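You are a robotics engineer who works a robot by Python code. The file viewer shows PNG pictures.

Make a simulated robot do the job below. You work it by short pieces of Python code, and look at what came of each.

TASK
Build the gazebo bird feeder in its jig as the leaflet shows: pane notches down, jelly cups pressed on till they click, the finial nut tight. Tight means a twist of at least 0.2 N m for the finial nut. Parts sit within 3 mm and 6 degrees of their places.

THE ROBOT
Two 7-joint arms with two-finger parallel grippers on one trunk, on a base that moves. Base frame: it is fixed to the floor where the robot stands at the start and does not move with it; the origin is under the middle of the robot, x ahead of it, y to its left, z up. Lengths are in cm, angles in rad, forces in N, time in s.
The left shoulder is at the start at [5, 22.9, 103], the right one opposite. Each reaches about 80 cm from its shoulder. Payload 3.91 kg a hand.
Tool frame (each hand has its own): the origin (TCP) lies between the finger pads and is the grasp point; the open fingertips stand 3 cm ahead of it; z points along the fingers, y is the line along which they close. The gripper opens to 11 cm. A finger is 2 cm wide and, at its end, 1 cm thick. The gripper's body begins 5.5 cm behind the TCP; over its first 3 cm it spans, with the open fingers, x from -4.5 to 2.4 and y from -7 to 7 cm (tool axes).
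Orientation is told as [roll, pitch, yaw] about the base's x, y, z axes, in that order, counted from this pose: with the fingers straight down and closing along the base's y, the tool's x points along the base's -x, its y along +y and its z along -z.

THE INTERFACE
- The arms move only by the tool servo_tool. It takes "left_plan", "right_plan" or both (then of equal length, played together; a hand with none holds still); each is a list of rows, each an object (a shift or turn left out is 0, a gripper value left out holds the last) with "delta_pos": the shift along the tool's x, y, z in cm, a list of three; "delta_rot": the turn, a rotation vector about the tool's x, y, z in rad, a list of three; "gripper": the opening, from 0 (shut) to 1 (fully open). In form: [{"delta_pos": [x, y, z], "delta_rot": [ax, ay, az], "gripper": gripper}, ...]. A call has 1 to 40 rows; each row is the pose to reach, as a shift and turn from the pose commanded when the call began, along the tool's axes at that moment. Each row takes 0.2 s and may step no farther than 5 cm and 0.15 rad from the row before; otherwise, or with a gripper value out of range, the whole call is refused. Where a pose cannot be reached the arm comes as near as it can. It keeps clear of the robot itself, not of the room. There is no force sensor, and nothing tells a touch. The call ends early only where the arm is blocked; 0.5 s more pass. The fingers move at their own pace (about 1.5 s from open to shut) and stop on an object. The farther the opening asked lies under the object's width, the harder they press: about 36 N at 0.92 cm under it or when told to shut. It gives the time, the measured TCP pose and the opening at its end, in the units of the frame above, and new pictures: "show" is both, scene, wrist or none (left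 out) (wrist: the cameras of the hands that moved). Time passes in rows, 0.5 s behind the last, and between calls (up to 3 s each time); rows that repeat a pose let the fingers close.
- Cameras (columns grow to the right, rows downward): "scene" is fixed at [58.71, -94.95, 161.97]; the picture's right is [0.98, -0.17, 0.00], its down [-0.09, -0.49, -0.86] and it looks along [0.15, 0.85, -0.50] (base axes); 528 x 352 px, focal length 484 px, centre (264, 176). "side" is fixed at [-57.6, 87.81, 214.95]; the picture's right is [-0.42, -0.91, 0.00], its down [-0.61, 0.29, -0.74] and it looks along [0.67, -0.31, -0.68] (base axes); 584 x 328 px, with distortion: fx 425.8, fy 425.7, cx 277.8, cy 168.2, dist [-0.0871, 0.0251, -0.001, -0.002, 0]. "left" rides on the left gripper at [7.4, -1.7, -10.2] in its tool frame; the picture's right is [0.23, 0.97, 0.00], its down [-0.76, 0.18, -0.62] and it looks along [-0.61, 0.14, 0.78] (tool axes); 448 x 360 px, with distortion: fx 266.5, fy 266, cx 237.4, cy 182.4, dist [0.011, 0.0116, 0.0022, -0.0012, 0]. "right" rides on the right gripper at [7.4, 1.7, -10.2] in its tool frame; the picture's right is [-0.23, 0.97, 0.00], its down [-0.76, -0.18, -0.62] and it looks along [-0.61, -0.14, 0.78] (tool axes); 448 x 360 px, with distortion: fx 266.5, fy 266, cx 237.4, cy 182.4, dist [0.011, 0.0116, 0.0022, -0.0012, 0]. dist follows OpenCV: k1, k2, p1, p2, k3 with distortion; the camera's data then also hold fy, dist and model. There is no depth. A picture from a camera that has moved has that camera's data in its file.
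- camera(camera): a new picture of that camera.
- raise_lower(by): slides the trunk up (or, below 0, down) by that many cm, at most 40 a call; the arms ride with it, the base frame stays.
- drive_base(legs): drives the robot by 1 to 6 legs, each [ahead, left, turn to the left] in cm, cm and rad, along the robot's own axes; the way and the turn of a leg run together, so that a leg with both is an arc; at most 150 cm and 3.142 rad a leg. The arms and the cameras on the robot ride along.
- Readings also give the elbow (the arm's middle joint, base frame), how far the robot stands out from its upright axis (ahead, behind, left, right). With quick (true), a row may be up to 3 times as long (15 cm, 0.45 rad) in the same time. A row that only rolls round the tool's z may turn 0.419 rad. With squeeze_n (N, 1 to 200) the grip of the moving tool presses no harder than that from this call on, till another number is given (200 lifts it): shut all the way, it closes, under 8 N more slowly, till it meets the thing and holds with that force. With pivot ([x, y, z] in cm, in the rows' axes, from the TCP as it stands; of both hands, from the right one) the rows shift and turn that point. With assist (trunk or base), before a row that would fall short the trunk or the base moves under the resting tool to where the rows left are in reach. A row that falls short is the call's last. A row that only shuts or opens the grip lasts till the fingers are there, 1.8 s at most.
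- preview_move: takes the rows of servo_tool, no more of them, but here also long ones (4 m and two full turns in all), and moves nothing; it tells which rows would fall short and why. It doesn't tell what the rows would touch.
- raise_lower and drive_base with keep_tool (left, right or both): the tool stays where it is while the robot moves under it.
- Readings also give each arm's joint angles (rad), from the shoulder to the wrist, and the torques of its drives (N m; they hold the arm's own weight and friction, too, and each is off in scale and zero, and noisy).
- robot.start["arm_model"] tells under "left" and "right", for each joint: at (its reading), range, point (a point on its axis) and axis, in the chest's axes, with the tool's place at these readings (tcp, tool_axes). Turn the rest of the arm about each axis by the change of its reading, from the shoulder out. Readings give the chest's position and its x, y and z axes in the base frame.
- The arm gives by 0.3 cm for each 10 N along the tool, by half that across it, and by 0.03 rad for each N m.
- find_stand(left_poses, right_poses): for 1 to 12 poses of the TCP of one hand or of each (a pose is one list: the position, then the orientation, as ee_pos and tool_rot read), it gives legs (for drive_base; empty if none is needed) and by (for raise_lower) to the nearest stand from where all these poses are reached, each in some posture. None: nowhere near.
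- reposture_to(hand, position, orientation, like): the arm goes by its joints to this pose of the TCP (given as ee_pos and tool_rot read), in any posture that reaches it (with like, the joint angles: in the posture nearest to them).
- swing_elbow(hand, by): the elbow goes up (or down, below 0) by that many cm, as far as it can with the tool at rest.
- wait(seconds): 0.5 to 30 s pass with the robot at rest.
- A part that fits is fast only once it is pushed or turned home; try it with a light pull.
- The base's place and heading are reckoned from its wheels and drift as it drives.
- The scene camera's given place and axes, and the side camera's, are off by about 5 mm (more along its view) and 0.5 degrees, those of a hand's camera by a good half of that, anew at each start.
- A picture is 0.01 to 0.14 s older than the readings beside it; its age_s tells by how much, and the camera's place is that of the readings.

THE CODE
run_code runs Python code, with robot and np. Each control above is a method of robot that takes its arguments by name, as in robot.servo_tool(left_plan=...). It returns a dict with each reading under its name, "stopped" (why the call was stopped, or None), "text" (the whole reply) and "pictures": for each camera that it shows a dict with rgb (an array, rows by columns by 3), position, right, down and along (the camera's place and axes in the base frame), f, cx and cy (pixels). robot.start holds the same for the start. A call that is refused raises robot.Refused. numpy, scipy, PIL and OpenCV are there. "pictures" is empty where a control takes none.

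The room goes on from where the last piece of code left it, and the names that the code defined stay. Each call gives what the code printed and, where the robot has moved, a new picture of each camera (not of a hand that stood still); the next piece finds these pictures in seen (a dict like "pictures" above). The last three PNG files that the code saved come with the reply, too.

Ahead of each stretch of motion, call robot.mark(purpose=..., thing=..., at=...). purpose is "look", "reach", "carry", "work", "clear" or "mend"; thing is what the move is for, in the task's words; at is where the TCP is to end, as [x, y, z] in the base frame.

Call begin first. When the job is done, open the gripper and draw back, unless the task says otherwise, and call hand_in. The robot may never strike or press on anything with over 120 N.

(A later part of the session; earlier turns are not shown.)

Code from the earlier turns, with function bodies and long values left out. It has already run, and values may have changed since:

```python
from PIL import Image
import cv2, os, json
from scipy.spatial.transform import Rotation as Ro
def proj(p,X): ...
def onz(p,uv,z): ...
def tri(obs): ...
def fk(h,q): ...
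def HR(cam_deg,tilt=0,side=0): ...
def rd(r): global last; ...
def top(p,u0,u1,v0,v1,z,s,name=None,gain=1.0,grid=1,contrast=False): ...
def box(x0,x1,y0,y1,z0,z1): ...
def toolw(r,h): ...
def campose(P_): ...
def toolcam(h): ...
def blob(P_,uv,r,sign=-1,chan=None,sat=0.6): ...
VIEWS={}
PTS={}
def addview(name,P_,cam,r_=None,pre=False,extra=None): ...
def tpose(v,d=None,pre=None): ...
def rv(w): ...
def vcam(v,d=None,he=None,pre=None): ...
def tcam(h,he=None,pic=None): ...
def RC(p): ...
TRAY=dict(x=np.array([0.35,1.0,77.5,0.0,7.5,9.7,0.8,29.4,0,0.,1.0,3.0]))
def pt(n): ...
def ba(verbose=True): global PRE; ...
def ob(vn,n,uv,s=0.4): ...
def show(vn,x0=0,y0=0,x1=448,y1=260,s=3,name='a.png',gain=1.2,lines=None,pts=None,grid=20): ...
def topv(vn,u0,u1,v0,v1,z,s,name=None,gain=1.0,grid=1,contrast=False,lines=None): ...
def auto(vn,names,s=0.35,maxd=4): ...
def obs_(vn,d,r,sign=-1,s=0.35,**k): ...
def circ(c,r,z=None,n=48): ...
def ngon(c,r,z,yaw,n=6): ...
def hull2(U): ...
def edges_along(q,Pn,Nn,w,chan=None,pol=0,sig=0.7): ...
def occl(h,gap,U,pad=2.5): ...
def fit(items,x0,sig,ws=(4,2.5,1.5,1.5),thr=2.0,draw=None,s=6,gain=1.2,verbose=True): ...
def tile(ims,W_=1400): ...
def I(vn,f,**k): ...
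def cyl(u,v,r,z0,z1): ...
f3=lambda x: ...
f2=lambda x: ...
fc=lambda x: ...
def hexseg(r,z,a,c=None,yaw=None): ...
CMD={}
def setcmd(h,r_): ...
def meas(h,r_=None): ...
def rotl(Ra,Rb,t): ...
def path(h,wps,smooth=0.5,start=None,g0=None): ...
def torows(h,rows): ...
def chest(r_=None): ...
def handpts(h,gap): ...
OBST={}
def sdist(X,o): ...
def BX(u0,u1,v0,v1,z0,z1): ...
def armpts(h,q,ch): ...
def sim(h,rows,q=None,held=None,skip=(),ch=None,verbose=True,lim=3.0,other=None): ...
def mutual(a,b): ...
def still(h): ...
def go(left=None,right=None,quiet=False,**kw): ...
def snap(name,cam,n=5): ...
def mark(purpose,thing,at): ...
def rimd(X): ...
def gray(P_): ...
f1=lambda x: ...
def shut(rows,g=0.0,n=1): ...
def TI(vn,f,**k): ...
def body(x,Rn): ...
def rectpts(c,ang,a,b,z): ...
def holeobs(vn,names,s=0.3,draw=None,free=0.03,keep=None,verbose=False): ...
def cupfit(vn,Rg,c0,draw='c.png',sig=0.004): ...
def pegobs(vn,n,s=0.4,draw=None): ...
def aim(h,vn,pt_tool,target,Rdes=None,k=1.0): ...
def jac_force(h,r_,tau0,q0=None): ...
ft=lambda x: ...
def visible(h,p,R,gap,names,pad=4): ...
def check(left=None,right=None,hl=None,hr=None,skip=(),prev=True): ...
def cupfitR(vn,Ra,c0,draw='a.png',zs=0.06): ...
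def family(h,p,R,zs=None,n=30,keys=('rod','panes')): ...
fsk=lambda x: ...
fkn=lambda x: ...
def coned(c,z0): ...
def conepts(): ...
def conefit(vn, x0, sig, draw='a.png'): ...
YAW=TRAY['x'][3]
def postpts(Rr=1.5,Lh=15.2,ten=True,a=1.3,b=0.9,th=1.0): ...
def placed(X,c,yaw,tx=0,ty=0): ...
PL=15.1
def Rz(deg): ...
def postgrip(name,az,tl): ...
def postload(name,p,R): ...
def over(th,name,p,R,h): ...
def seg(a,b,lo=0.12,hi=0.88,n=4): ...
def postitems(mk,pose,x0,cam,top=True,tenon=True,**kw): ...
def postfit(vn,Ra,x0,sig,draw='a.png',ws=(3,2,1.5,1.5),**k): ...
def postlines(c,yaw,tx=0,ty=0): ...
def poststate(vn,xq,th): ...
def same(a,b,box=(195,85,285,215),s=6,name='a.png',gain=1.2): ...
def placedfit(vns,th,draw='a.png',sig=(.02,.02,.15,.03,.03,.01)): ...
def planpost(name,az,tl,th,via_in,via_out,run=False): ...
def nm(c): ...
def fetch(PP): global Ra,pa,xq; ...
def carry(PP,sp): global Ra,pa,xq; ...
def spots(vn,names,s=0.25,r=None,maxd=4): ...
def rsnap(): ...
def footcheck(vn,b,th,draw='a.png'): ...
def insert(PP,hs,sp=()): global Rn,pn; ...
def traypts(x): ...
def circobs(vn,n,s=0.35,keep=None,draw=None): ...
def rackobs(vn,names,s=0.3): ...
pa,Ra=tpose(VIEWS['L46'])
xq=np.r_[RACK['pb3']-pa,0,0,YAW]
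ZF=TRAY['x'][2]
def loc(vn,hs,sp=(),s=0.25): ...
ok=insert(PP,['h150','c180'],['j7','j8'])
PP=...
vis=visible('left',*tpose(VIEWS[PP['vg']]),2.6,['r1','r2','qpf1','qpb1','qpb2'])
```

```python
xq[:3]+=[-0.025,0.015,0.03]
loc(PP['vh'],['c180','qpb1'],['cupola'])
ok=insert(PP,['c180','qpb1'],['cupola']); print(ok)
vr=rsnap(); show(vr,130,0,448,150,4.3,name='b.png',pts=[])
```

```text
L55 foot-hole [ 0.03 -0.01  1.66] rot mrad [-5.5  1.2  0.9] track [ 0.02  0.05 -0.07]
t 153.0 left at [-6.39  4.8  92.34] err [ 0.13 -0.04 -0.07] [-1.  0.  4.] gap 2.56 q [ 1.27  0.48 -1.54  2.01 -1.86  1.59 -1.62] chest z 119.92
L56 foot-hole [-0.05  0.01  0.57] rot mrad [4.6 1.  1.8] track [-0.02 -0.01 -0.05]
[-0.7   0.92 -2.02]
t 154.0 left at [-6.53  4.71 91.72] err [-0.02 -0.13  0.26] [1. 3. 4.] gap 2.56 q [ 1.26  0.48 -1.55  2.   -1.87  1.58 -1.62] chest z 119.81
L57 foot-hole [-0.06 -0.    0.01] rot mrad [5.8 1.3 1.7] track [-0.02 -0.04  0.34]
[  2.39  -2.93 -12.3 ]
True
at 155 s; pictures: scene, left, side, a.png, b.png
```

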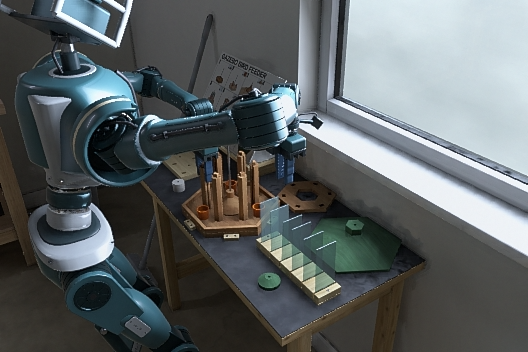

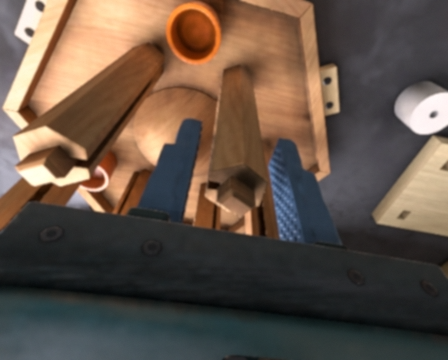

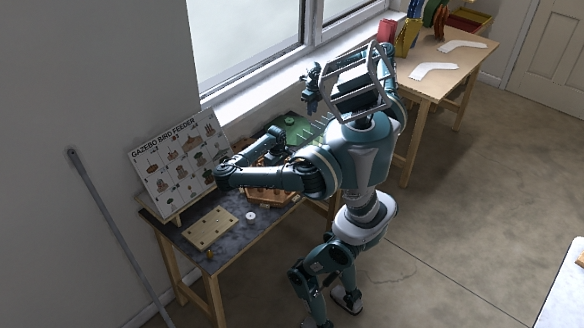

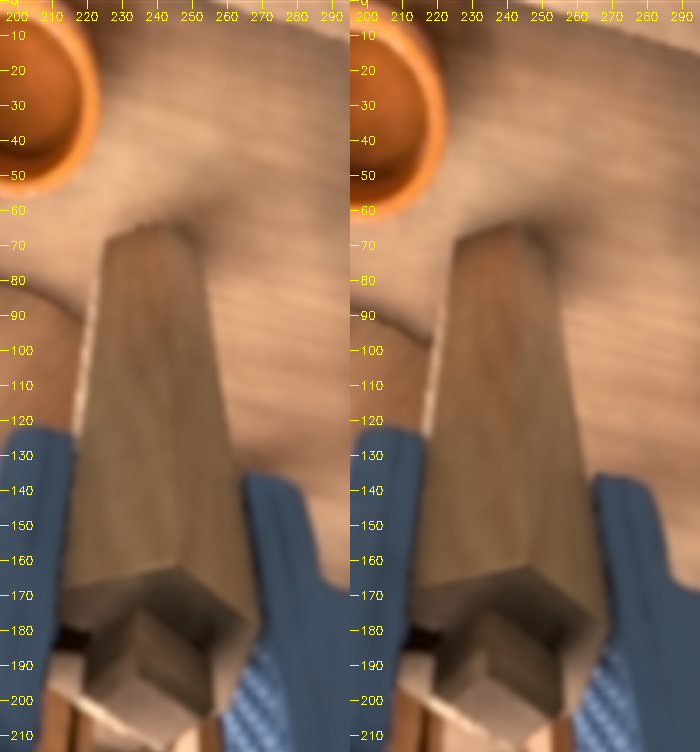

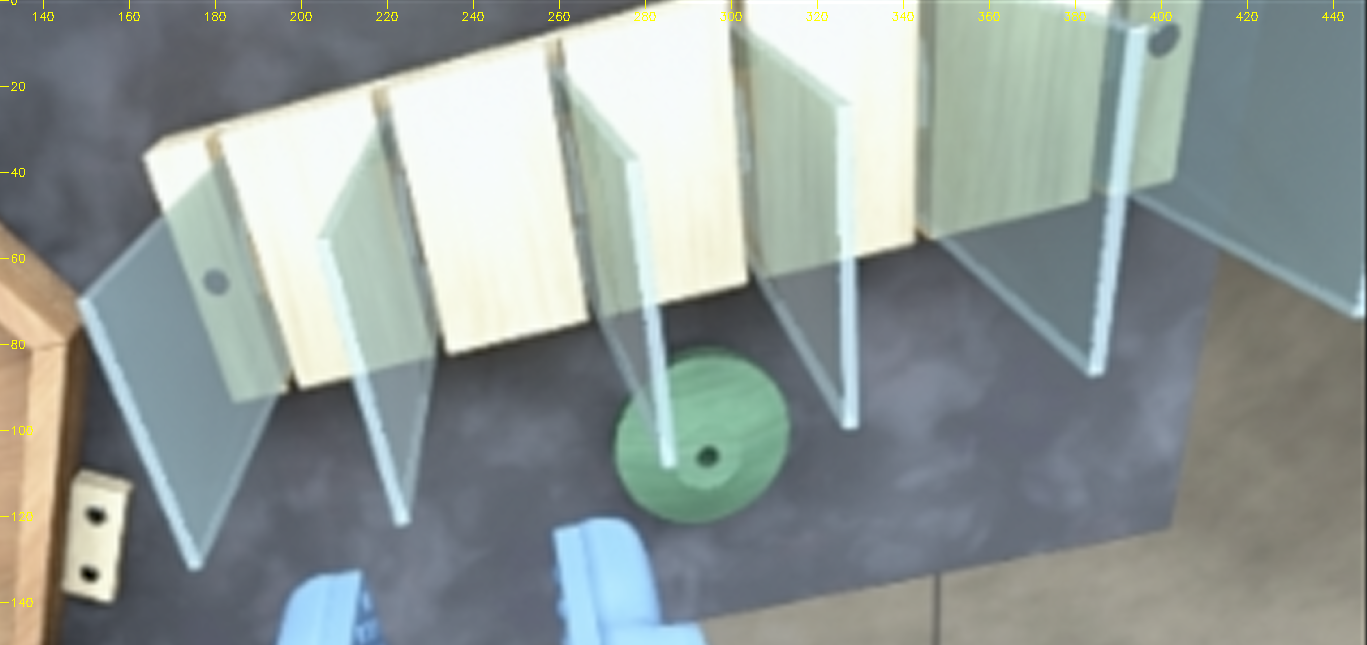

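```python
tops={'R2':[((160,56),(176.5,98.5)),((127.5,65),(146,105)),((88.5,74.5),(110.5,113.5)),((64.5,80.5),(88.5,118.5)),((34,87.5),(61,125.5)),((4,95.5),(33.5,131))],
vr:[((175.5,132.5),(149,70)),((223.7,122),(205.3,55.5)),((285.7,108.5),(277.2,37.5)),((327.8,99.7),(326.5,24)),((384.8,87.3),(394.5,6.5))]}
PANE={}
for i in range(6):
    ends=[]
    for e in (0,1):
        o=[(vcam(vn),tops[vn][i][e]) for vn in tops if i<len(tops[vn])]
        ends.append(tri(o)[0] if len(o)>1 else onz(o[0][0],o[0][1],PANE[4][2])[0])
    c_=np.mean(ends,0); f=lambda x:rectpts(x,x[5],x[3],x[4],x[2])
    x=fit([I(vn,f,chan=(0,0.3,0.7),pol=-1,thr=3) for vn in tops if i<len(tops[vn])],np.r_[c_,5.9,0.3,YAW],[.2,.2,.2 if i<5 else 0.01,.2,.05,.01],ws=(1.5,1.2,1.2)); PANE[i]=x; print(i,ends)
print(PTS['k1'],PTS['k2'])
topv('R24',-5,5,-27,-17,PTS['k1'][2],90,'a.png')
Image.fromarray(tile([topv('L43',4,8.8,-5,-0.5,ZF+PL,130,None,contrast=True),topv('L55',-9,-4.2,-5,-0.4,ZF+PL,130,None,contrast=True),topv('L32',4,8.8,-5,-0.5,ZF+PL+2,130,None,contrast=True),topv('R58',-4,9,-10,0,ZF+PL,55,None,contrast=True)])).save('b.png')
```

```text
fit [0.25, -19.942, 91.341, 5.939, 0.316, -0.005] +- [0.03, 0.01, 0.026, 0.057, 0.013, 0.004] n/mad [(52, 0.12), (96, 0.04)]
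0 [array([ -2.75, -19.89,  91.33]), array([  3.19, -19.92,  91.36])]
fit [0.21, -24.727, 91.342, 5.904, 0.301, -0.006] +- [0.029, 0.008, 0.029, 0.056, 0.015, 0.004] n/mad [(63, 0.16), (87, 0.1)]
1 [array([ -2.73, -24.68,  91.34]), array([  3.14, -24.77,  91.2 ])]
fit [0.153, -30.574, 91.318, 5.901, 0.297, -0.005] +- [0.026, 0.009, 0.039, 0.047, 0.015, 0.004] n/mad [(63, 0.22), (91, 0.11)]
2 [array([ -2.78, -30.53,  91.3 ]), array([  3.11, -30.59,  91.28])]
fit [0.123, -34.305, 91.291, 5.905, 0.295, -0.001] +- [0.032, 0.016, 0.05, 0.057, 0.014, 0.004] n/mad [(63, 0.3), (102, 0.14)]
3 [array([ -2.81, -34.25,  91.32]), array([  3.11, -34.35,  91.19])]
fit [0.09, -39.124, 91.24, 5.948, 0.319, -0.006] +- [0.028, 0.027, 0.056, 0.046, 0.011, 0.003] n/mad [(64, 0.26), (115, 0.1)]
4 [array([ -2.88, -39.06,  91.25]), array([  3.11, -39.01,  91.43])]
fit [0.076, -43.885, 91.24, 5.945, 0.398, -0.007] +- [0.059, 0.02, 0.01, 0.107, 0.029, 0.007] n/mad [(66, 0.11)]
5 [array([ -2.8 , -43.92,  91.24]), array([  3.05, -43.87,  91.24])]
[  0.23 -19.26  78.49] [  0.03 -45.6   78.51]
at 155 s; pictures: a.png, b.png
```

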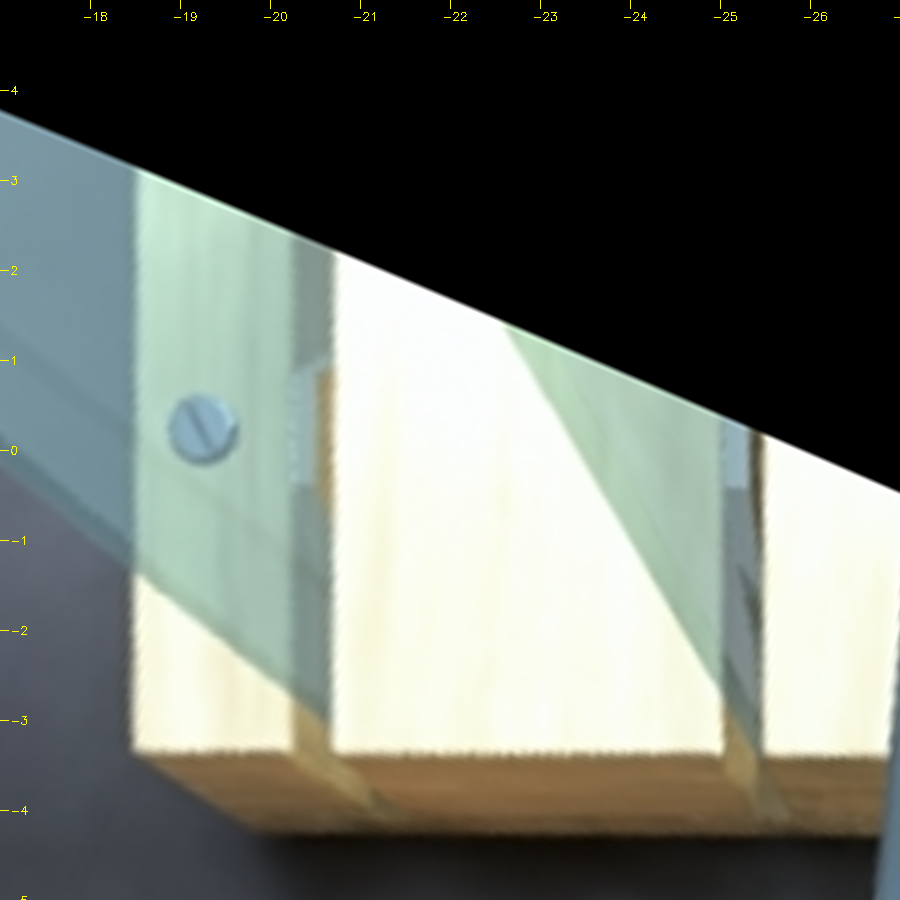

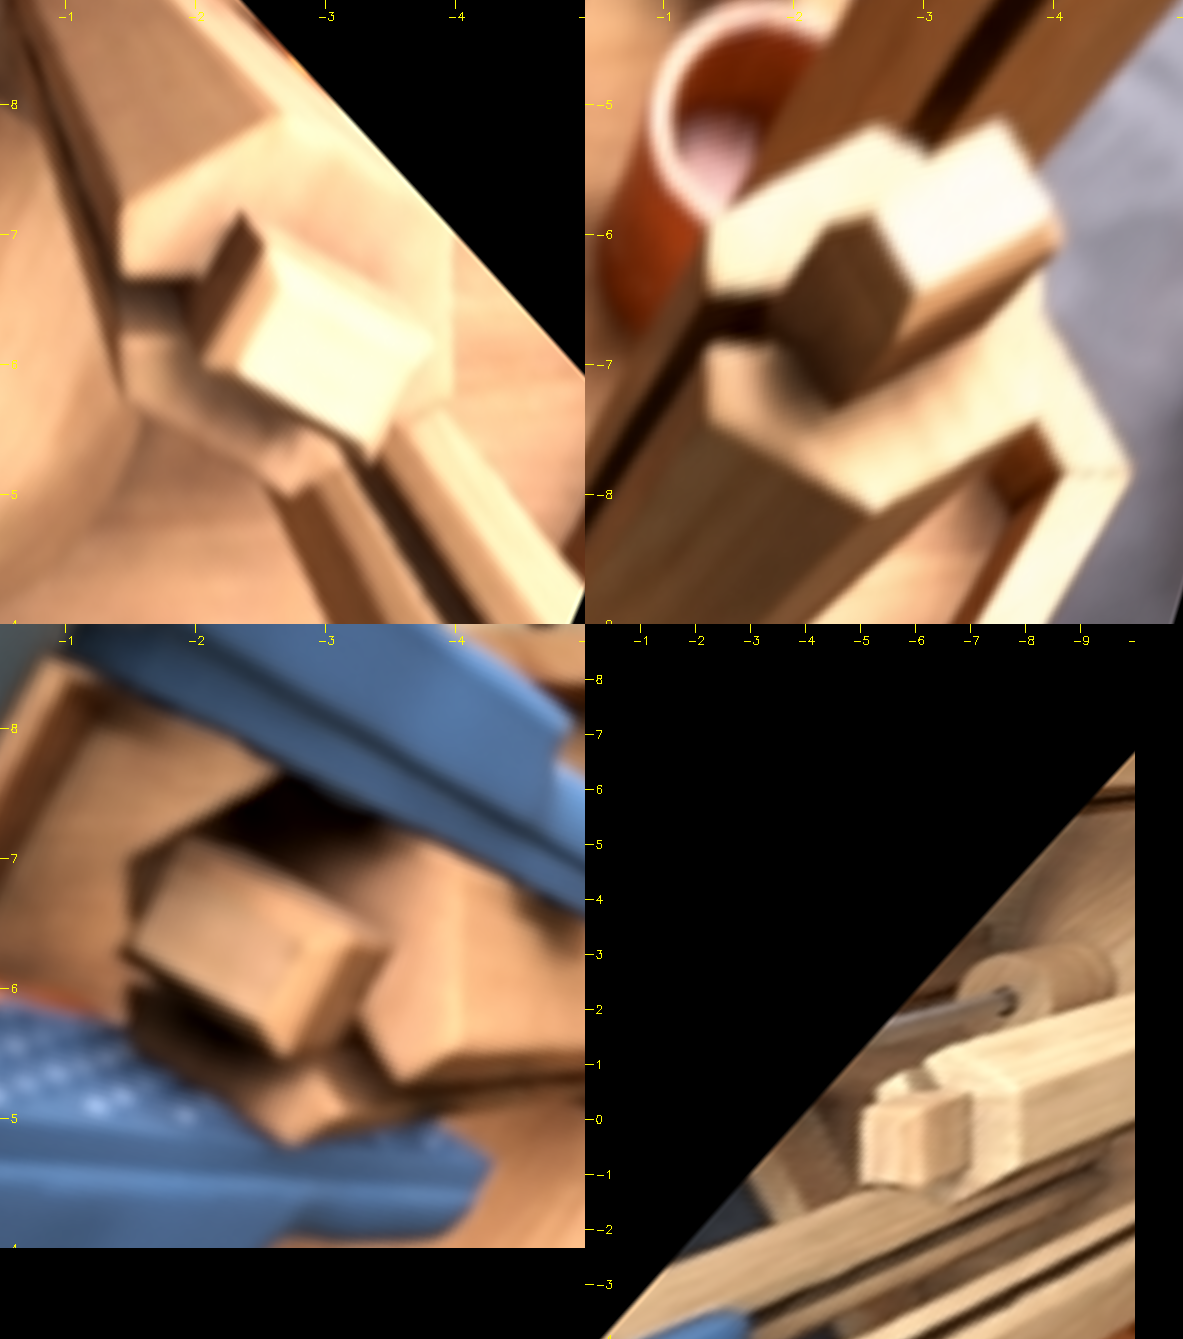

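```python
PH=14.8; PW=5.88; YAW=TRAY['x'][3]; YD=np.degrees(YAW); C0=TRAY['x'][:2].copy(); ZF=TRAY['x'][2]
OBST.pop('panes'); SLOT={}
for i in range(6):
    SLOT[i]=np.array([PANE[i][0]-0.003,-20.48-4.78*i,91.33]); OBST['k%d'%i]=BX(PANE[i][0]-2.95,PANE[i][0]+2.95,min(PANE[i][1],SLOT[i][1])-.15,max(PANE[i][1],SLOT[i][1])+.15,76,91.35)
def panepts(): return np.array([(x,y,z) for x in np.linspace(-PW/2,PW/2,7) for y in (-.15,.15) for z in np.linspace(0,PH,16)])
def seat(phi): return (pt('h%d'%((phi+30)%360))+pt('h%d'%((phi-30)%360)))/2
def planpane(i,phi,az,via_in,via_out):
    Rg_=HR(YD,0); gp=SLOT[i]+[0,0,0.4]
    r1=path('right',via_in+[(gp+[0,0.5*(PANE[i][1]-SLOT[i][1]),6],Rg_,dict(gap=2.4)),(gp+[0,0.3*(PANE[i][1]-SLOT[i][1]),1.5],None,dict(v=10)),(gp,None,dict(v=7))])
    Rh=HR(az+YD,0); hp=seat(phi)+[0,0,PL+1.5+PH+0.4]
    return dict(i=i,phi=phi,az=az,gp=gp,Rgp=Rg_,r1=r1,hp=hp,Rh=Rh,via_out=via_out)
def carryrows(K,start,hp=None):
    hp=K['hp'] if hp is None else hp; g=start[0]
    return path('right',[(g+[0,0,3],None,dict(v=7)),(g+[0,0,8],None)]+K['via_out'](hp,K['Rh'])+[(hp+[0,0,1],K['Rh'],dict(v=14)),(hp,None,dict(v=6))],start=start,g0=0)
def checkpane(K,left=None):
    a,b=check(left=left,right=K['r1']); r3=carryrows(K,(K['gp'],K['Rgp'])); ld=((panepts()-[0,0,PH+0.4])*[1,1,-1],0.3)
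    b=sim('right',r3,q=b[-1][0],held=ld,skip=('k%d'%K['i'],'table','krack')); mutual(a[-1:],b)
    b=sim('right',path('right',[(K['hp']-[0,0,PL+1.5],None)],start=r3[-1][:2],g0=0),q=b[-1][0],held=(np.zeros((1,3)),2.0),skip=[k for k in OBST if k[0]=='P']+['tray']); mutual(a[-1:],b)
pc=CMD['left'][0]
lrows=path('left',[(pc+[0,0,6.5],None,dict(v=14)),((-9,14,100),None,dict(gap=6)),((-8,28,100),HR(190,0))])
K=planpane(0,300,30,[],lambda hp,Rh:[((1,-18,108),HR(8,0)),(hp+[-0.5,-2,2],Rh)])
checkpane(K,lrows)
```

```text
left 11 rows; ik err 0.01@0 margin(joint,row) (0.21, 4, 7) q [ 1.34  1.31 -1.35  2.27 -1.62  1.61 -2.  ] elbow [-27.  51. 118.] 
   near: {'rod/hand': (2.0, 1), 'P210/hand': (2.5, 1), 'P150/hand': (0.4, 2)}
right 9 rows; ik err 0.01@7 margin(joint,row) (0.33, 3, 8) q [ 1.85  0.71 -2.24  1.9  -1.51  1.05  1.1 ] elbow [-13. -43. 125.] 
   near: {'k0/hand': (0.5, 7), 'k1/hand': (1.4, 8)}
   arms apart (17.2, 3)
   preview every row is in reach
right 13 rows; ik err 0.01@1 margin(joint,row) (0.38, 3, 3) q [ 2.04  0.3  -1.91  1.6  -1.12  1.39  0.65] elbow [-10. -31. 133.] 
   near: {'k1/hand': (2.5, 0), 'P330/load': (0.5, 12), 'P270/load': (0.5, 12)}
   arms apart (23.7, 11)
right 7 rows; ik err 0.01@0 margin(joint,row) (0.48, 3, 6) q [ 1.77  0.25 -2.08  1.6  -1.37  1.11  0.74] elbow [ -7. -30. 125.] 
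   near: {'rod/hand': (1.0, 6)}
   arms apart (23.2, 4)
at 155 s; pictures: scene, side
```

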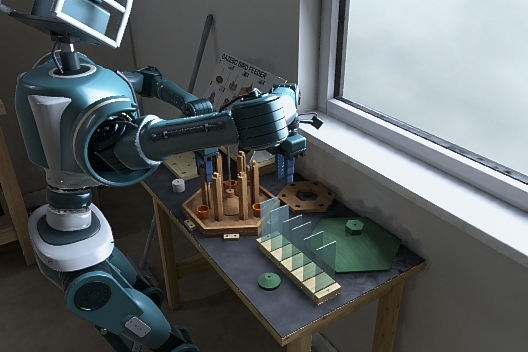

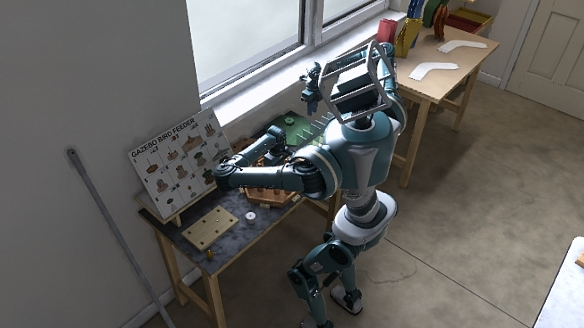

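```python
BIAS=np.array([0.0,-0.1,0.08])
def biased(rows,b): n=len(rows); return [(p+b*min(1,(i+1)/max(n-3,1)),R,g) for i,(p,R,g) in enumerate(rows)]
mark('reach','pane',K['gp'])
go(left=lrows,right=biased(K['r1'],BIAS))
go(right=[(*CMD['right'],0.0)],squeeze_n=20); K['vg']=nm('R'); snap(K['vg'],'right',6); OBST.pop('k0')
def panelines(c,R): 
    return [c+b@R.T for b in box(-PW/2,PW/2,-.15,.15,0,PH)]
show(K['vg'],name='a.png',pts=[pt(n) for n in ('k1','cap','j5','j6','j7','j8','c300','c180')])
show(K['vg'],190,20,300,230,5.5,name='b.png',pts=[],grid=10,lines=panelines(SLOT[0]-[0,0,PH],Rz(YD)))
```

```text
t 157.5 left at [-8.1  27.92 99.96] err [-0.1  -0.08 -0.04] [ 4. -1.  0.] gap 6.0 q [ 1.31  1.3  -1.32  2.27 -1.63  1.61 -2.  ] chest z 119.82
t 157.5 right at [  0.35 -20.56  91.75] err [ 0.1   0.02 -0.06] [ 1. -2. -2.] gap 2.42 q [ 1.84  0.72 -2.22  1.9  -1.52  1.07  1.1 ] chest z 119.82
t 159.2 right at [  0.35 -20.56  91.76] err [ 0.1   0.02 -0.05] [ 1. -2. -2.] gap 0.22 q [ 1.84  0.72 -2.22  1.9  -1.52  1.07  1.1 ] chest z 119.82
at 159 s; pictures: scene, right, left, side, a.png, b.png
```

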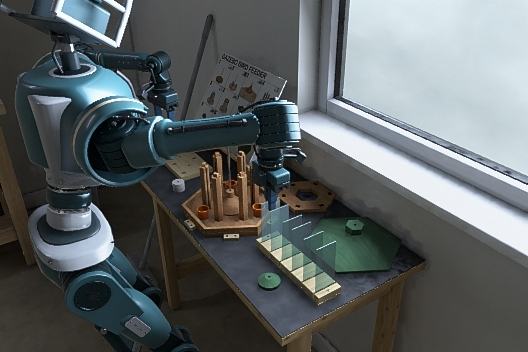

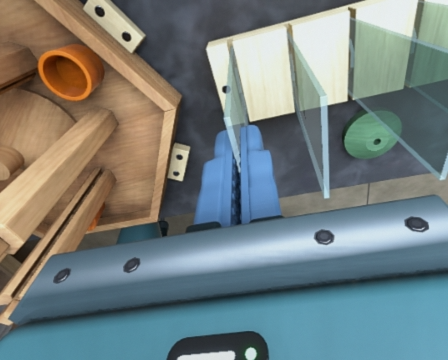

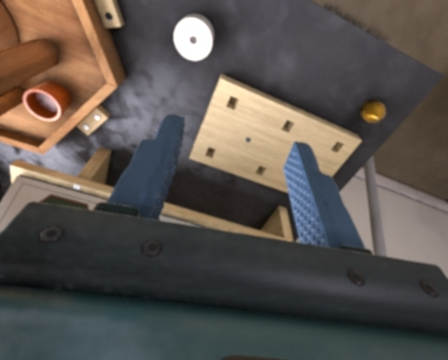

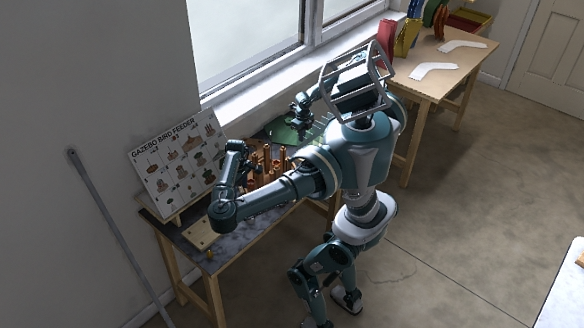

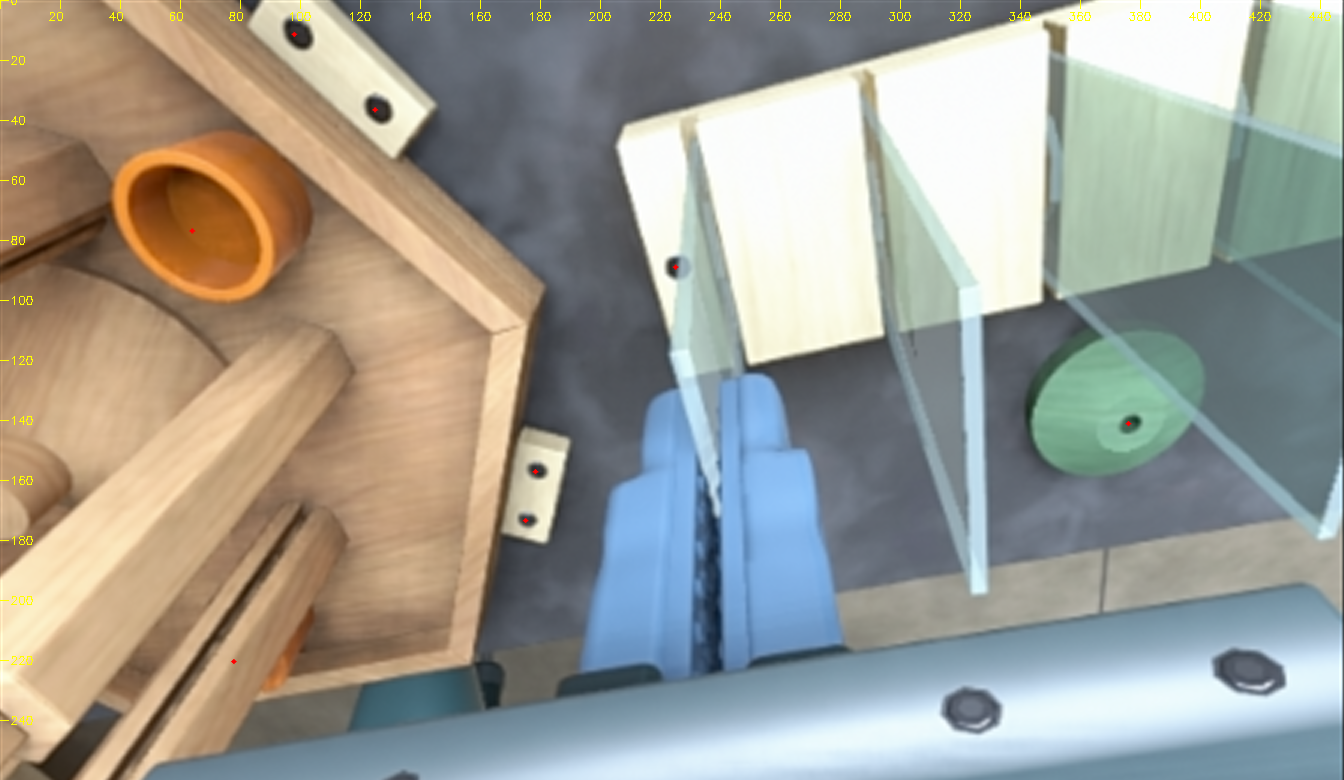

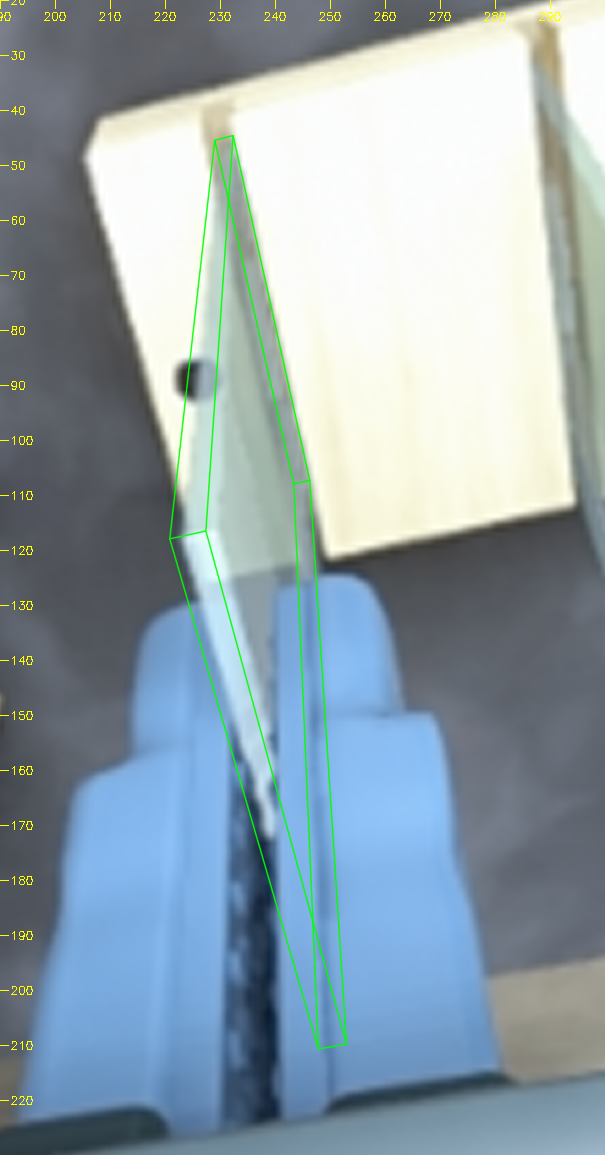

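```python
def panecarry(K,sp):
    global pa,Ra,pb
    vn=K['vg']; vis=visible('right',*tpose(VIEWS[vn]),0.3,sp); spots(vn,list(vis),0.35); ba(False); pa,Ra=tpose(VIEWS[vn])
    pb=Ra.T@(SLOT[K['i']]-[0,0,PH]-pa); K['pitch']=(Ra.T@[0,0,1.])[0]; print('track',pa-CMD['right'][0],'foot in hand',pb,'up',Ra.T@[0,0,1.]*1e3)
    pb[1]=0; hp=seat(K['phi'])+[0,0,PL+1.55]-K['Rh']@pb+BIAS*[1,1,1]
    mark('carry','pane',hp-[0,0,PL+1.55]); go(right=carryrows(K,CMD['right'],hp)); K['vh']=nm('R'); snap(K['vh'],'right',8)
    show(K['vh'],name='a.png',pts=[]); show(K['vh'],195,15,295,135,10,name='b.png',pts=[],grid=10)
panecarry(K,['cap','j5','j6','j7','j8'])
```

```text
track [ 0.11  0.09 -0.  ] foot in hand [-0.13 -0.   15.28] up [    1.7     -0.54 -1000.  ]
t 162.4 right at [  3.29  -4.61 109.49] err [ 0.08  0.04 -0.13] [-3.  3.  1.] gap 0.22 q [ 2.02  0.3  -1.87  1.59 -1.14  1.42  0.66] chest z 119.8
at 162 s; pictures: scene, right, side, a.png, b.png
```

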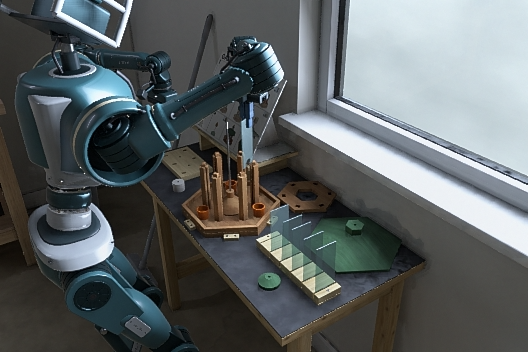

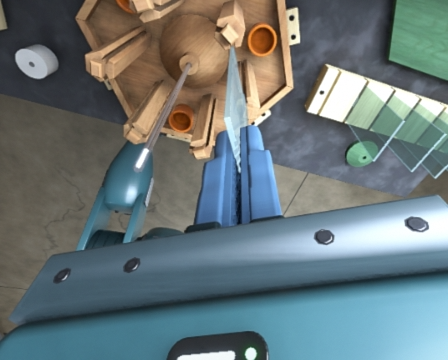

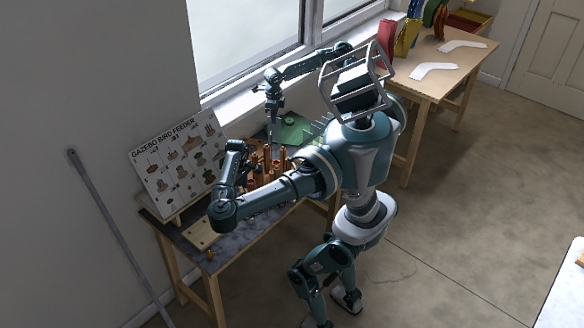

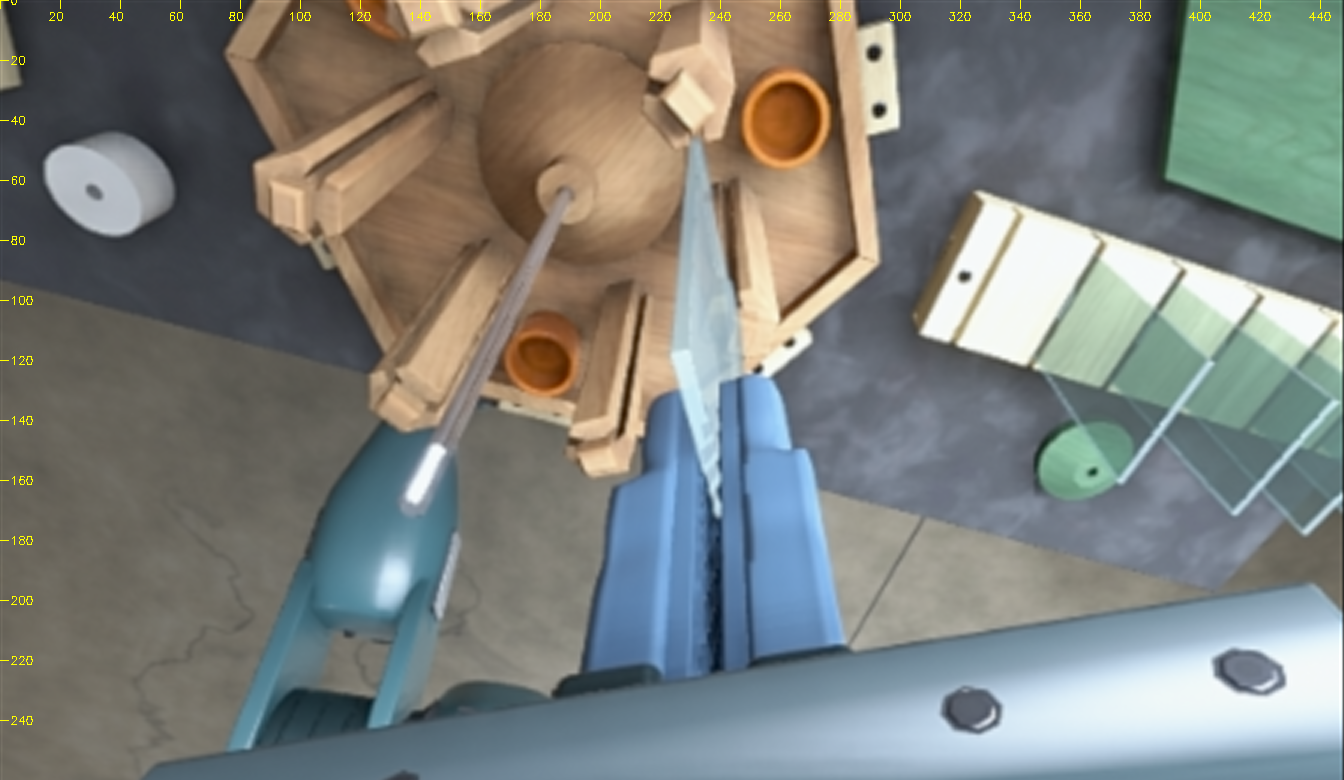

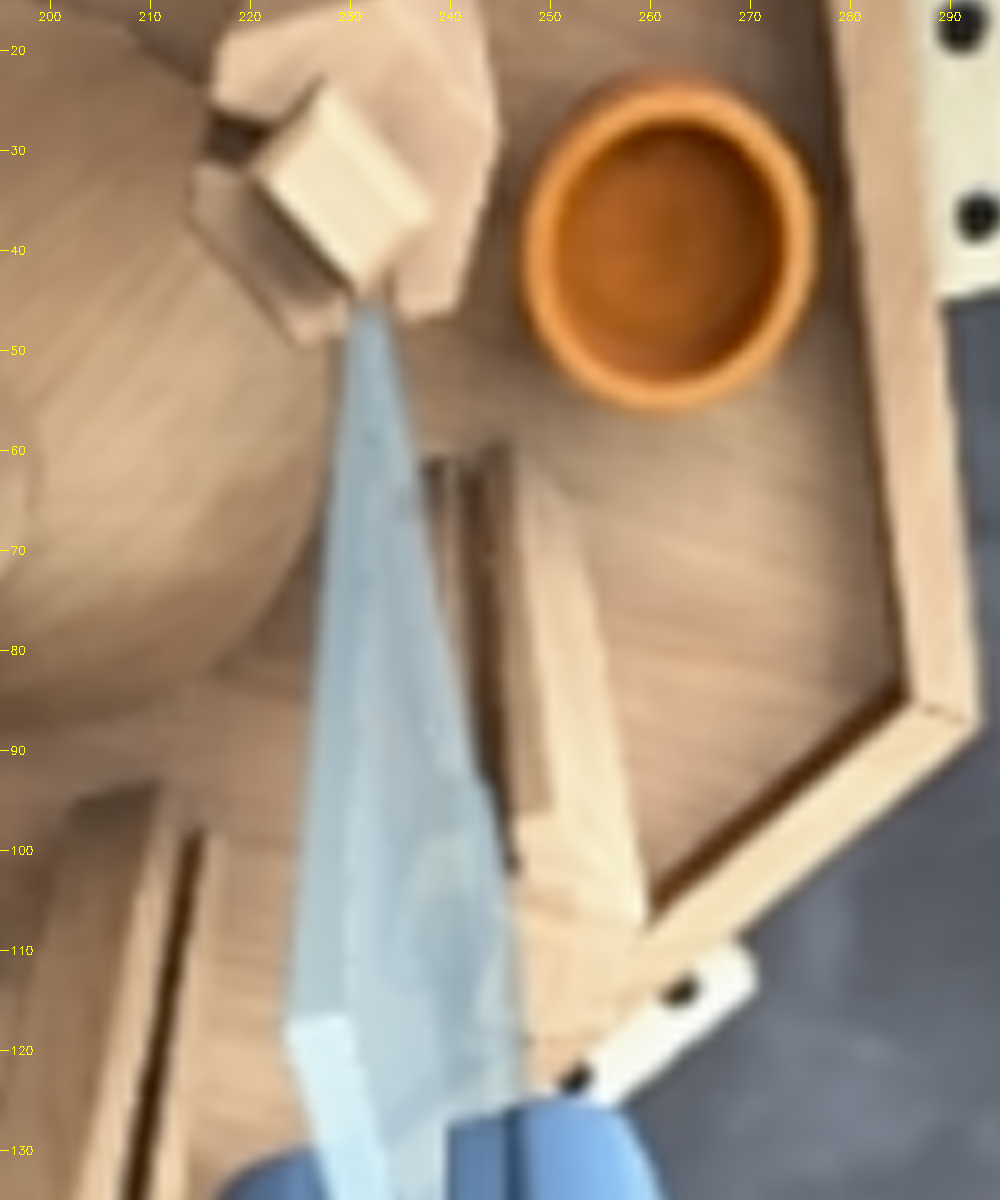

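```python
GW=0.44; GD=0.76
def outline(z):
    Hx=ngon((0,0),1.5,z,0); out=[]
    for i in range(6):
        out.append(Hx[i])
        if i in (0,2):
            n=np.array([np.cos(np.radians(30+60*i)),np.sin(np.radians(30+60*i)),0]); t=np.array([-n[1],n[0],0]); Z=np.array([0,0,z])
            out+=[1.299*n-GW/2*t+Z,GD*n-GW/2*t+Z,GD*n+GW/2*t+Z,1.299*n+GW/2*t+Z]
    return np.array(out+[Hx[0]])
LEAN={th:np.zeros(3) for th in range(30,360,60)}   # top offset u,v and yaw
def ppose(th,x,X):
    c_=pt('h%d'%th); return placed(X,c_,np.radians(th-270)+TRAY['x'][3]+x[2],-x[1]/PL,x[0]/PL)
def ptop(th): return ppose(th,LEAN[th],np.array([[0,0,PL]]))[0]
def inhull(U,H_,pad): return (U@H_[:,:2].T+H_[:,2]).max(1)<pad
def topitems(vn,th,hide=(),off=0):
    q=vcam(vn); cam=q['position']; x0=LEAN[th]; T=outline(PL); Tw=ppose(th,x0,T); its=[]
    ten=hull2(proj(q,ppose(th,x0,np.vstack([rectpts((0,0),0,1.32,.92,PL),rectpts((0,0),0,1.32,.92,PL+.85),rectpts((0,0),0,1.05,.65,PL+1)]))))[1]
    hs=[hull2(proj(q,X))[1] for X in hide]
    def kp(extra): return lambda U,N:~np.any([inhull(U,H_,1.8) for H_ in hs+extra]+[np.zeros(len(U),bool)],0)
    P_=lambda x,X:ppose(th,x[off:off+3],X)
    for i in range(len(T)-1):
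        if np.linalg.norm(T[i+1]-T[i])<0.45 and np.linalg.norm(T[i,:2]+T[i+1,:2])<2: continue
        its.append(I(vn,lambda x,i=i:P_(x,seg(T[i],T[i+1],0.2,0.8,3)),line=True,thr=3,keep=kp([ten])))
    Hx=ngon((0,0),1.5,PL,0); Hw=ppose(th,x0,Hx); cen=Hw[:6].mean(0)
    fr=[((Hw[i]+Hw[i+1])/2-cen)@(cam-(Hw[i]+Hw[i+1])/2)/1.3/np.linalg.norm(cam-cen)>0.04 for i in range(6)]
    vs=[Hx[i] for i in range(6) if fr[i] or fr[i-1]]+([T[1],T[4]] if fr[0] else [])+([T[7],T[10]] if fr[2] else [])
    for V in vs: its.append(I(vn,lambda x,V=V:P_(x,seg(V,V-[0,0,6],0.05,1,4)),line=True,thr=3,s=1.0,keep=kp([])))
    its.append(I(vn,lambda x:P_(x,rectpts((0,0),0,1.08,.68,PL+1)),thr=3,s=1.3,keep=kp([])))
    return its
def topfit(vns,th,hide=(),draw=None,sig=0.15):
    its=[]
    for vn in vns: its+=topitems(vn,th,hide)
    LEAN[th]=fit(its,LEAN[th],[sig,sig,0.015],ws=(2,1.3,1.2),draw=draw,verbose=False); print('post',th,'top offset',LEAN[th]); return LEAN[th]
def paneX(x,X): return np.array(x[:3])+(X@rv(np.array([x[3],x[4],x[5]])).T)*[1,1,-1]
def panefit(vn,draw=None):
    w=PW/2; A=lambda *a:np.array(a,float)
    E=[(A(w,-.15,0),A(w,-.15,PH),.03,.97),(A(w,.15,0),A(0.8,.15,0),.05,.95),(A(-0.8,.15,0),A(-w,.15,0),.05,.95),(A(-w,.15,0),A(-w,.15,5),.05,.9),(A(w,-.15,PH),A(1.2,-.15,PH),.05,.95),(A(w,.15,PH),A(1.2,.15,PH),.05,.95),(A(w,-.15,PH),A(w,.15,PH),.2,.8)]
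    its=[TI(vn,lambda x,e=e:paneX(x,seg(*e,6)),line=True,thr=3) for e in E]
    for it in its[4:]: it['hand']=None
    return fit(its,[pb[0],0,pb[2],0,K['pitch'],0],[.04,.15,.03,.01,.002,.01],ws=(2,1.5,1.2),draw=draw)
vn=K['vh']; loc(vn,['c300','c180','knob'],['j5','j6','k1','cupola','cap'])
xpn=panefit(vn,('a.png',900)); p,R=tpose(VIEWS[vn]); PX=p+paneX(xpn,panepts())@R.T
ims=[]
for th in (330,270,210,150,90):
    topfit([vn],th,[PX],('t.png',430)); ims.append(np.array(Image.open('t.png')))
os.remove('t.png'); Image.fromarray(tile(ims)).save('b.png')
def panestate(vn,xpn):
    p,R=tpose(VIEWS[vn]); phi=K['phi']; n=np.array([np.cos(np.radians(phi)+YAW),np.sin(np.radians(phi)+YAW),0]); t=np.array([-n[1],n[0],0])
    ends=p+paneX(xpn,np.array([[PW/2,0,0],[-PW/2,0,0],[0,0,PH]]))@R.T; a,b=ptop((phi+30)%360),ptop((phi-30)%360)
    if (ends[0]-ends[1])@(a-b)<0: a,b=b,a
    d=(a-b)/np.linalg.norm(a-b); mid=(a+b)/2; foot=ends[:2].mean(0); ex=ends[0]-ends[1]; ex/=np.linalg.norm(ex); up=ends[2]-foot; up/=np.linalg.norm(up)
    want=mid-seat(phi); want/=np.linalg.norm(want); d=d-want*(d@want); d/=np.linalg.norm(d)
    Rdes=np.c_[d,np.cross(want,d),want]@np.c_[ex,np.cross(up,ex),up].T
    print(vn,'foot-mid: out %.3f along %.3f z %.2f'%((foot-mid)@n,(foot-mid)@t,foot[2]-mid[2]),'rot need mrad',np.round(Ro.from_matrix(Rdes).as_rotvec()*1e3,1),'span %.2f'%np.linalg.norm(a-b),'track',p-CMD['right'][0])
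    return mid,want,Rdes@R,foot
panestate(vn,xpn);
```

```text
fit [-0.17, -0.036, 15.275, -0.003, 0.002, 0.004] +- [0.029, 0.015, 0.029, 0.001, 0.002, 0.005] n/mad [(45, 0.12), (15, 0.21), (13, 0.31), (9, 0.49), (20, 0.04), (16, 0.14), (3, 0.89)]
post 330 top offset [-0.05 -0.03  0.  ]
post 270 top offset [-0.   -0.02 -0.  ]
post 210 top offset [ 0.1  -0.02  0.  ]
post 150 top offset [ 0.01 -0.04  0.  ]
post 90 top offset [-0.02 -0.12 -0.01]
R60 foot-mid: out 0.047 along 0.039 z 1.54 rot need mrad [ 3.9 -5.7  6.2] span 7.46 track [ 0.1   0.1  -0.09]
at 162 s; pictures: a.png, b.png
```

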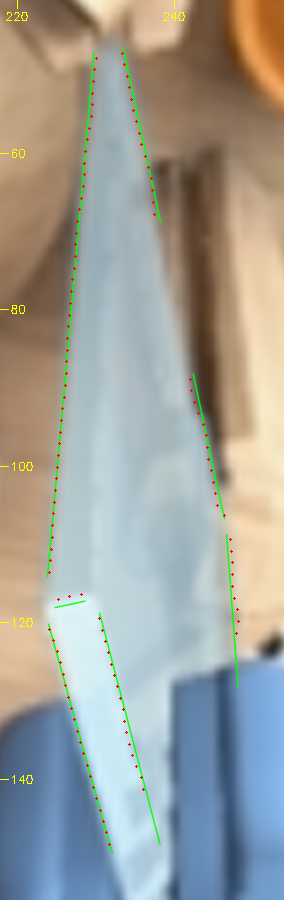

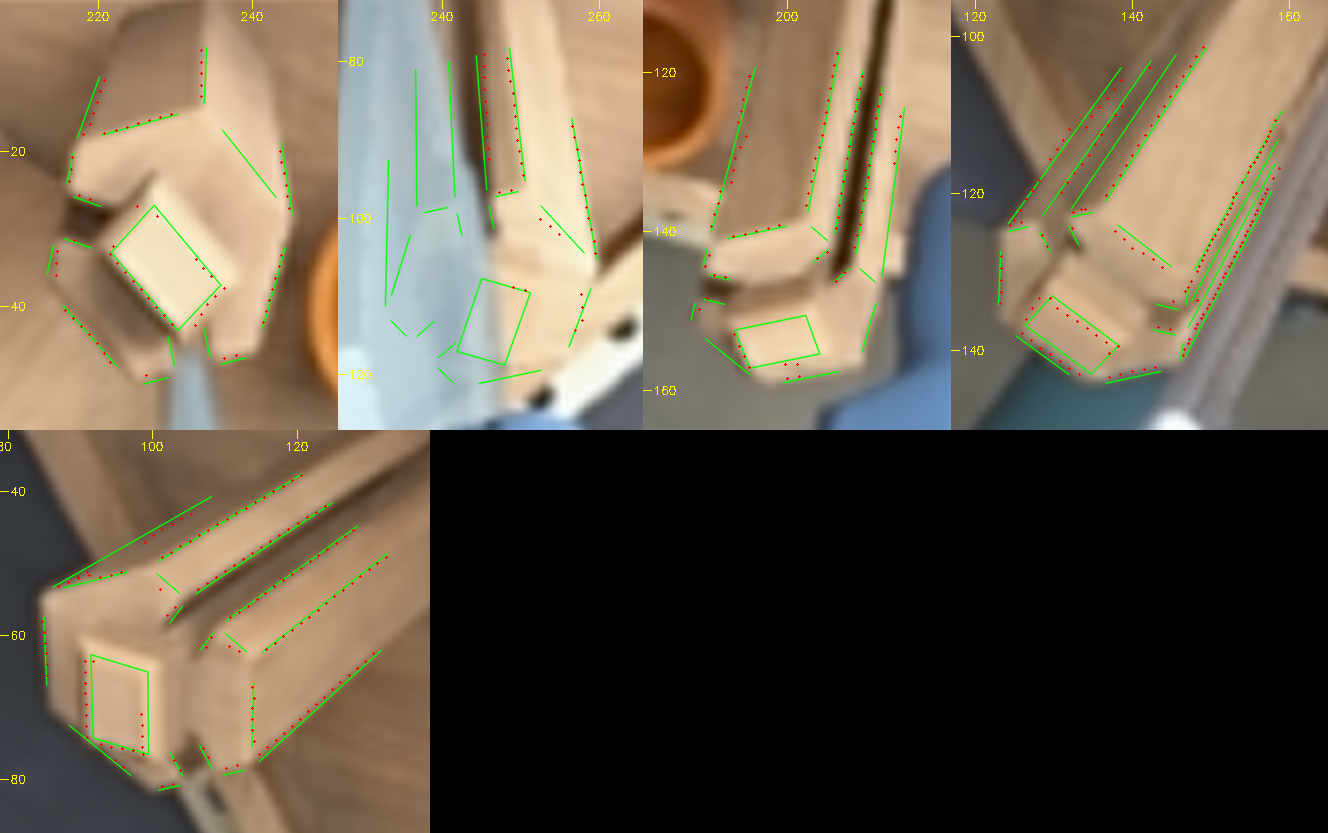

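```python
def paneaim(vn,xpn,h,krot=0.5):
    mid,want,Rdes,foot=panestate(vn,xpn); p,R=tpose(VIEWS[vn]); pc,Rc=CMD['right']
    dR=rv(krot*Ro.from_matrix(Rdes@R.T).as_rotvec()); fb=np.array(xpn[:3])
    return mid+want*h-dR@R@fb-(p-pc),dR@Rc,want
tau0=last['right_joint torques']
pn,Rn,want=paneaim(vn,xpn,0.3)
go(right=path('right',[(pn+[0,0,1.0],Rn,dict(v=1.2)),(pn,None,dict(v=2))],smooth=0.3)); vn=nm('R'); snap(vn,'right',8)
def panelook(vn,hs,sp,draw=True):
    global xpn
    loc(vn,hs,sp); xpn=panefit(vn); p,R=tpose(VIEWS[vn]); PX=p+paneX(xpn,panepts())@R.T; ths=((K['phi']+30)%360,(K['phi']-30)%360)
    for th in ths: topfit([vn],th,[PX])
    panestate(vn,xpn)
    Ls=[ppose(th,LEAN[th],outline(PL)) for th in ths]+[p+paneX(xpn,rectpts((0,0),0,PW,.3,0))@R.T]
    if draw: Image.fromarray(np.hstack([show(vn,208,12,268,128,10,None,pts=[],grid=10),show(vn,208,12,268,128,10,None,pts=[],grid=10,lines=Ls)])).save('a.png')
panelook(vn,['c300','c180','knob'],['j5','j6','k1','cupola','cap']); print(jac_force('right',last,tau0))
```

```text
R60 foot-mid: out 0.047 along 0.039 z 1.54 rot need mrad [ 3.9 -5.7  6.2] span 7.46 track [ 0.1   0.1  -0.09]
t 163.6 right at [  3.2   -4.58 108.29] err [ 0.09  0.08 -0.08] [ 0.  1. -2.] gap 0.22 q [ 2.    0.31 -1.88  1.6  -1.17  1.39  0.67] chest z 119.8
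fit [-0.159, -0.027, 15.277, -0.002, 0.002, 0.006] +- [0.029, 0.015, 0.029, 0.001, 0.002, 0.005] n/mad [(45, 0.11), (15, 0.41), (12, 0.18), (9, 0.25), (20, 0.05), (17, 0.13), (3, 0.49)]
post 330 top offset [ 0.01  0.17 -0.  ]
post 270 top offset [-0.05 -0.04 -0.  ]
R61 foot-mid: out 0.042 along 0.072 z 0.38 rot need mrad [-7.9 -0.8 26.1] span 7.67 track [ 0.15  0.12 -0.  ]
[-0.14  1.64 -0.5 ]
at 164 s; pictures: scene, right, side, a.png
```

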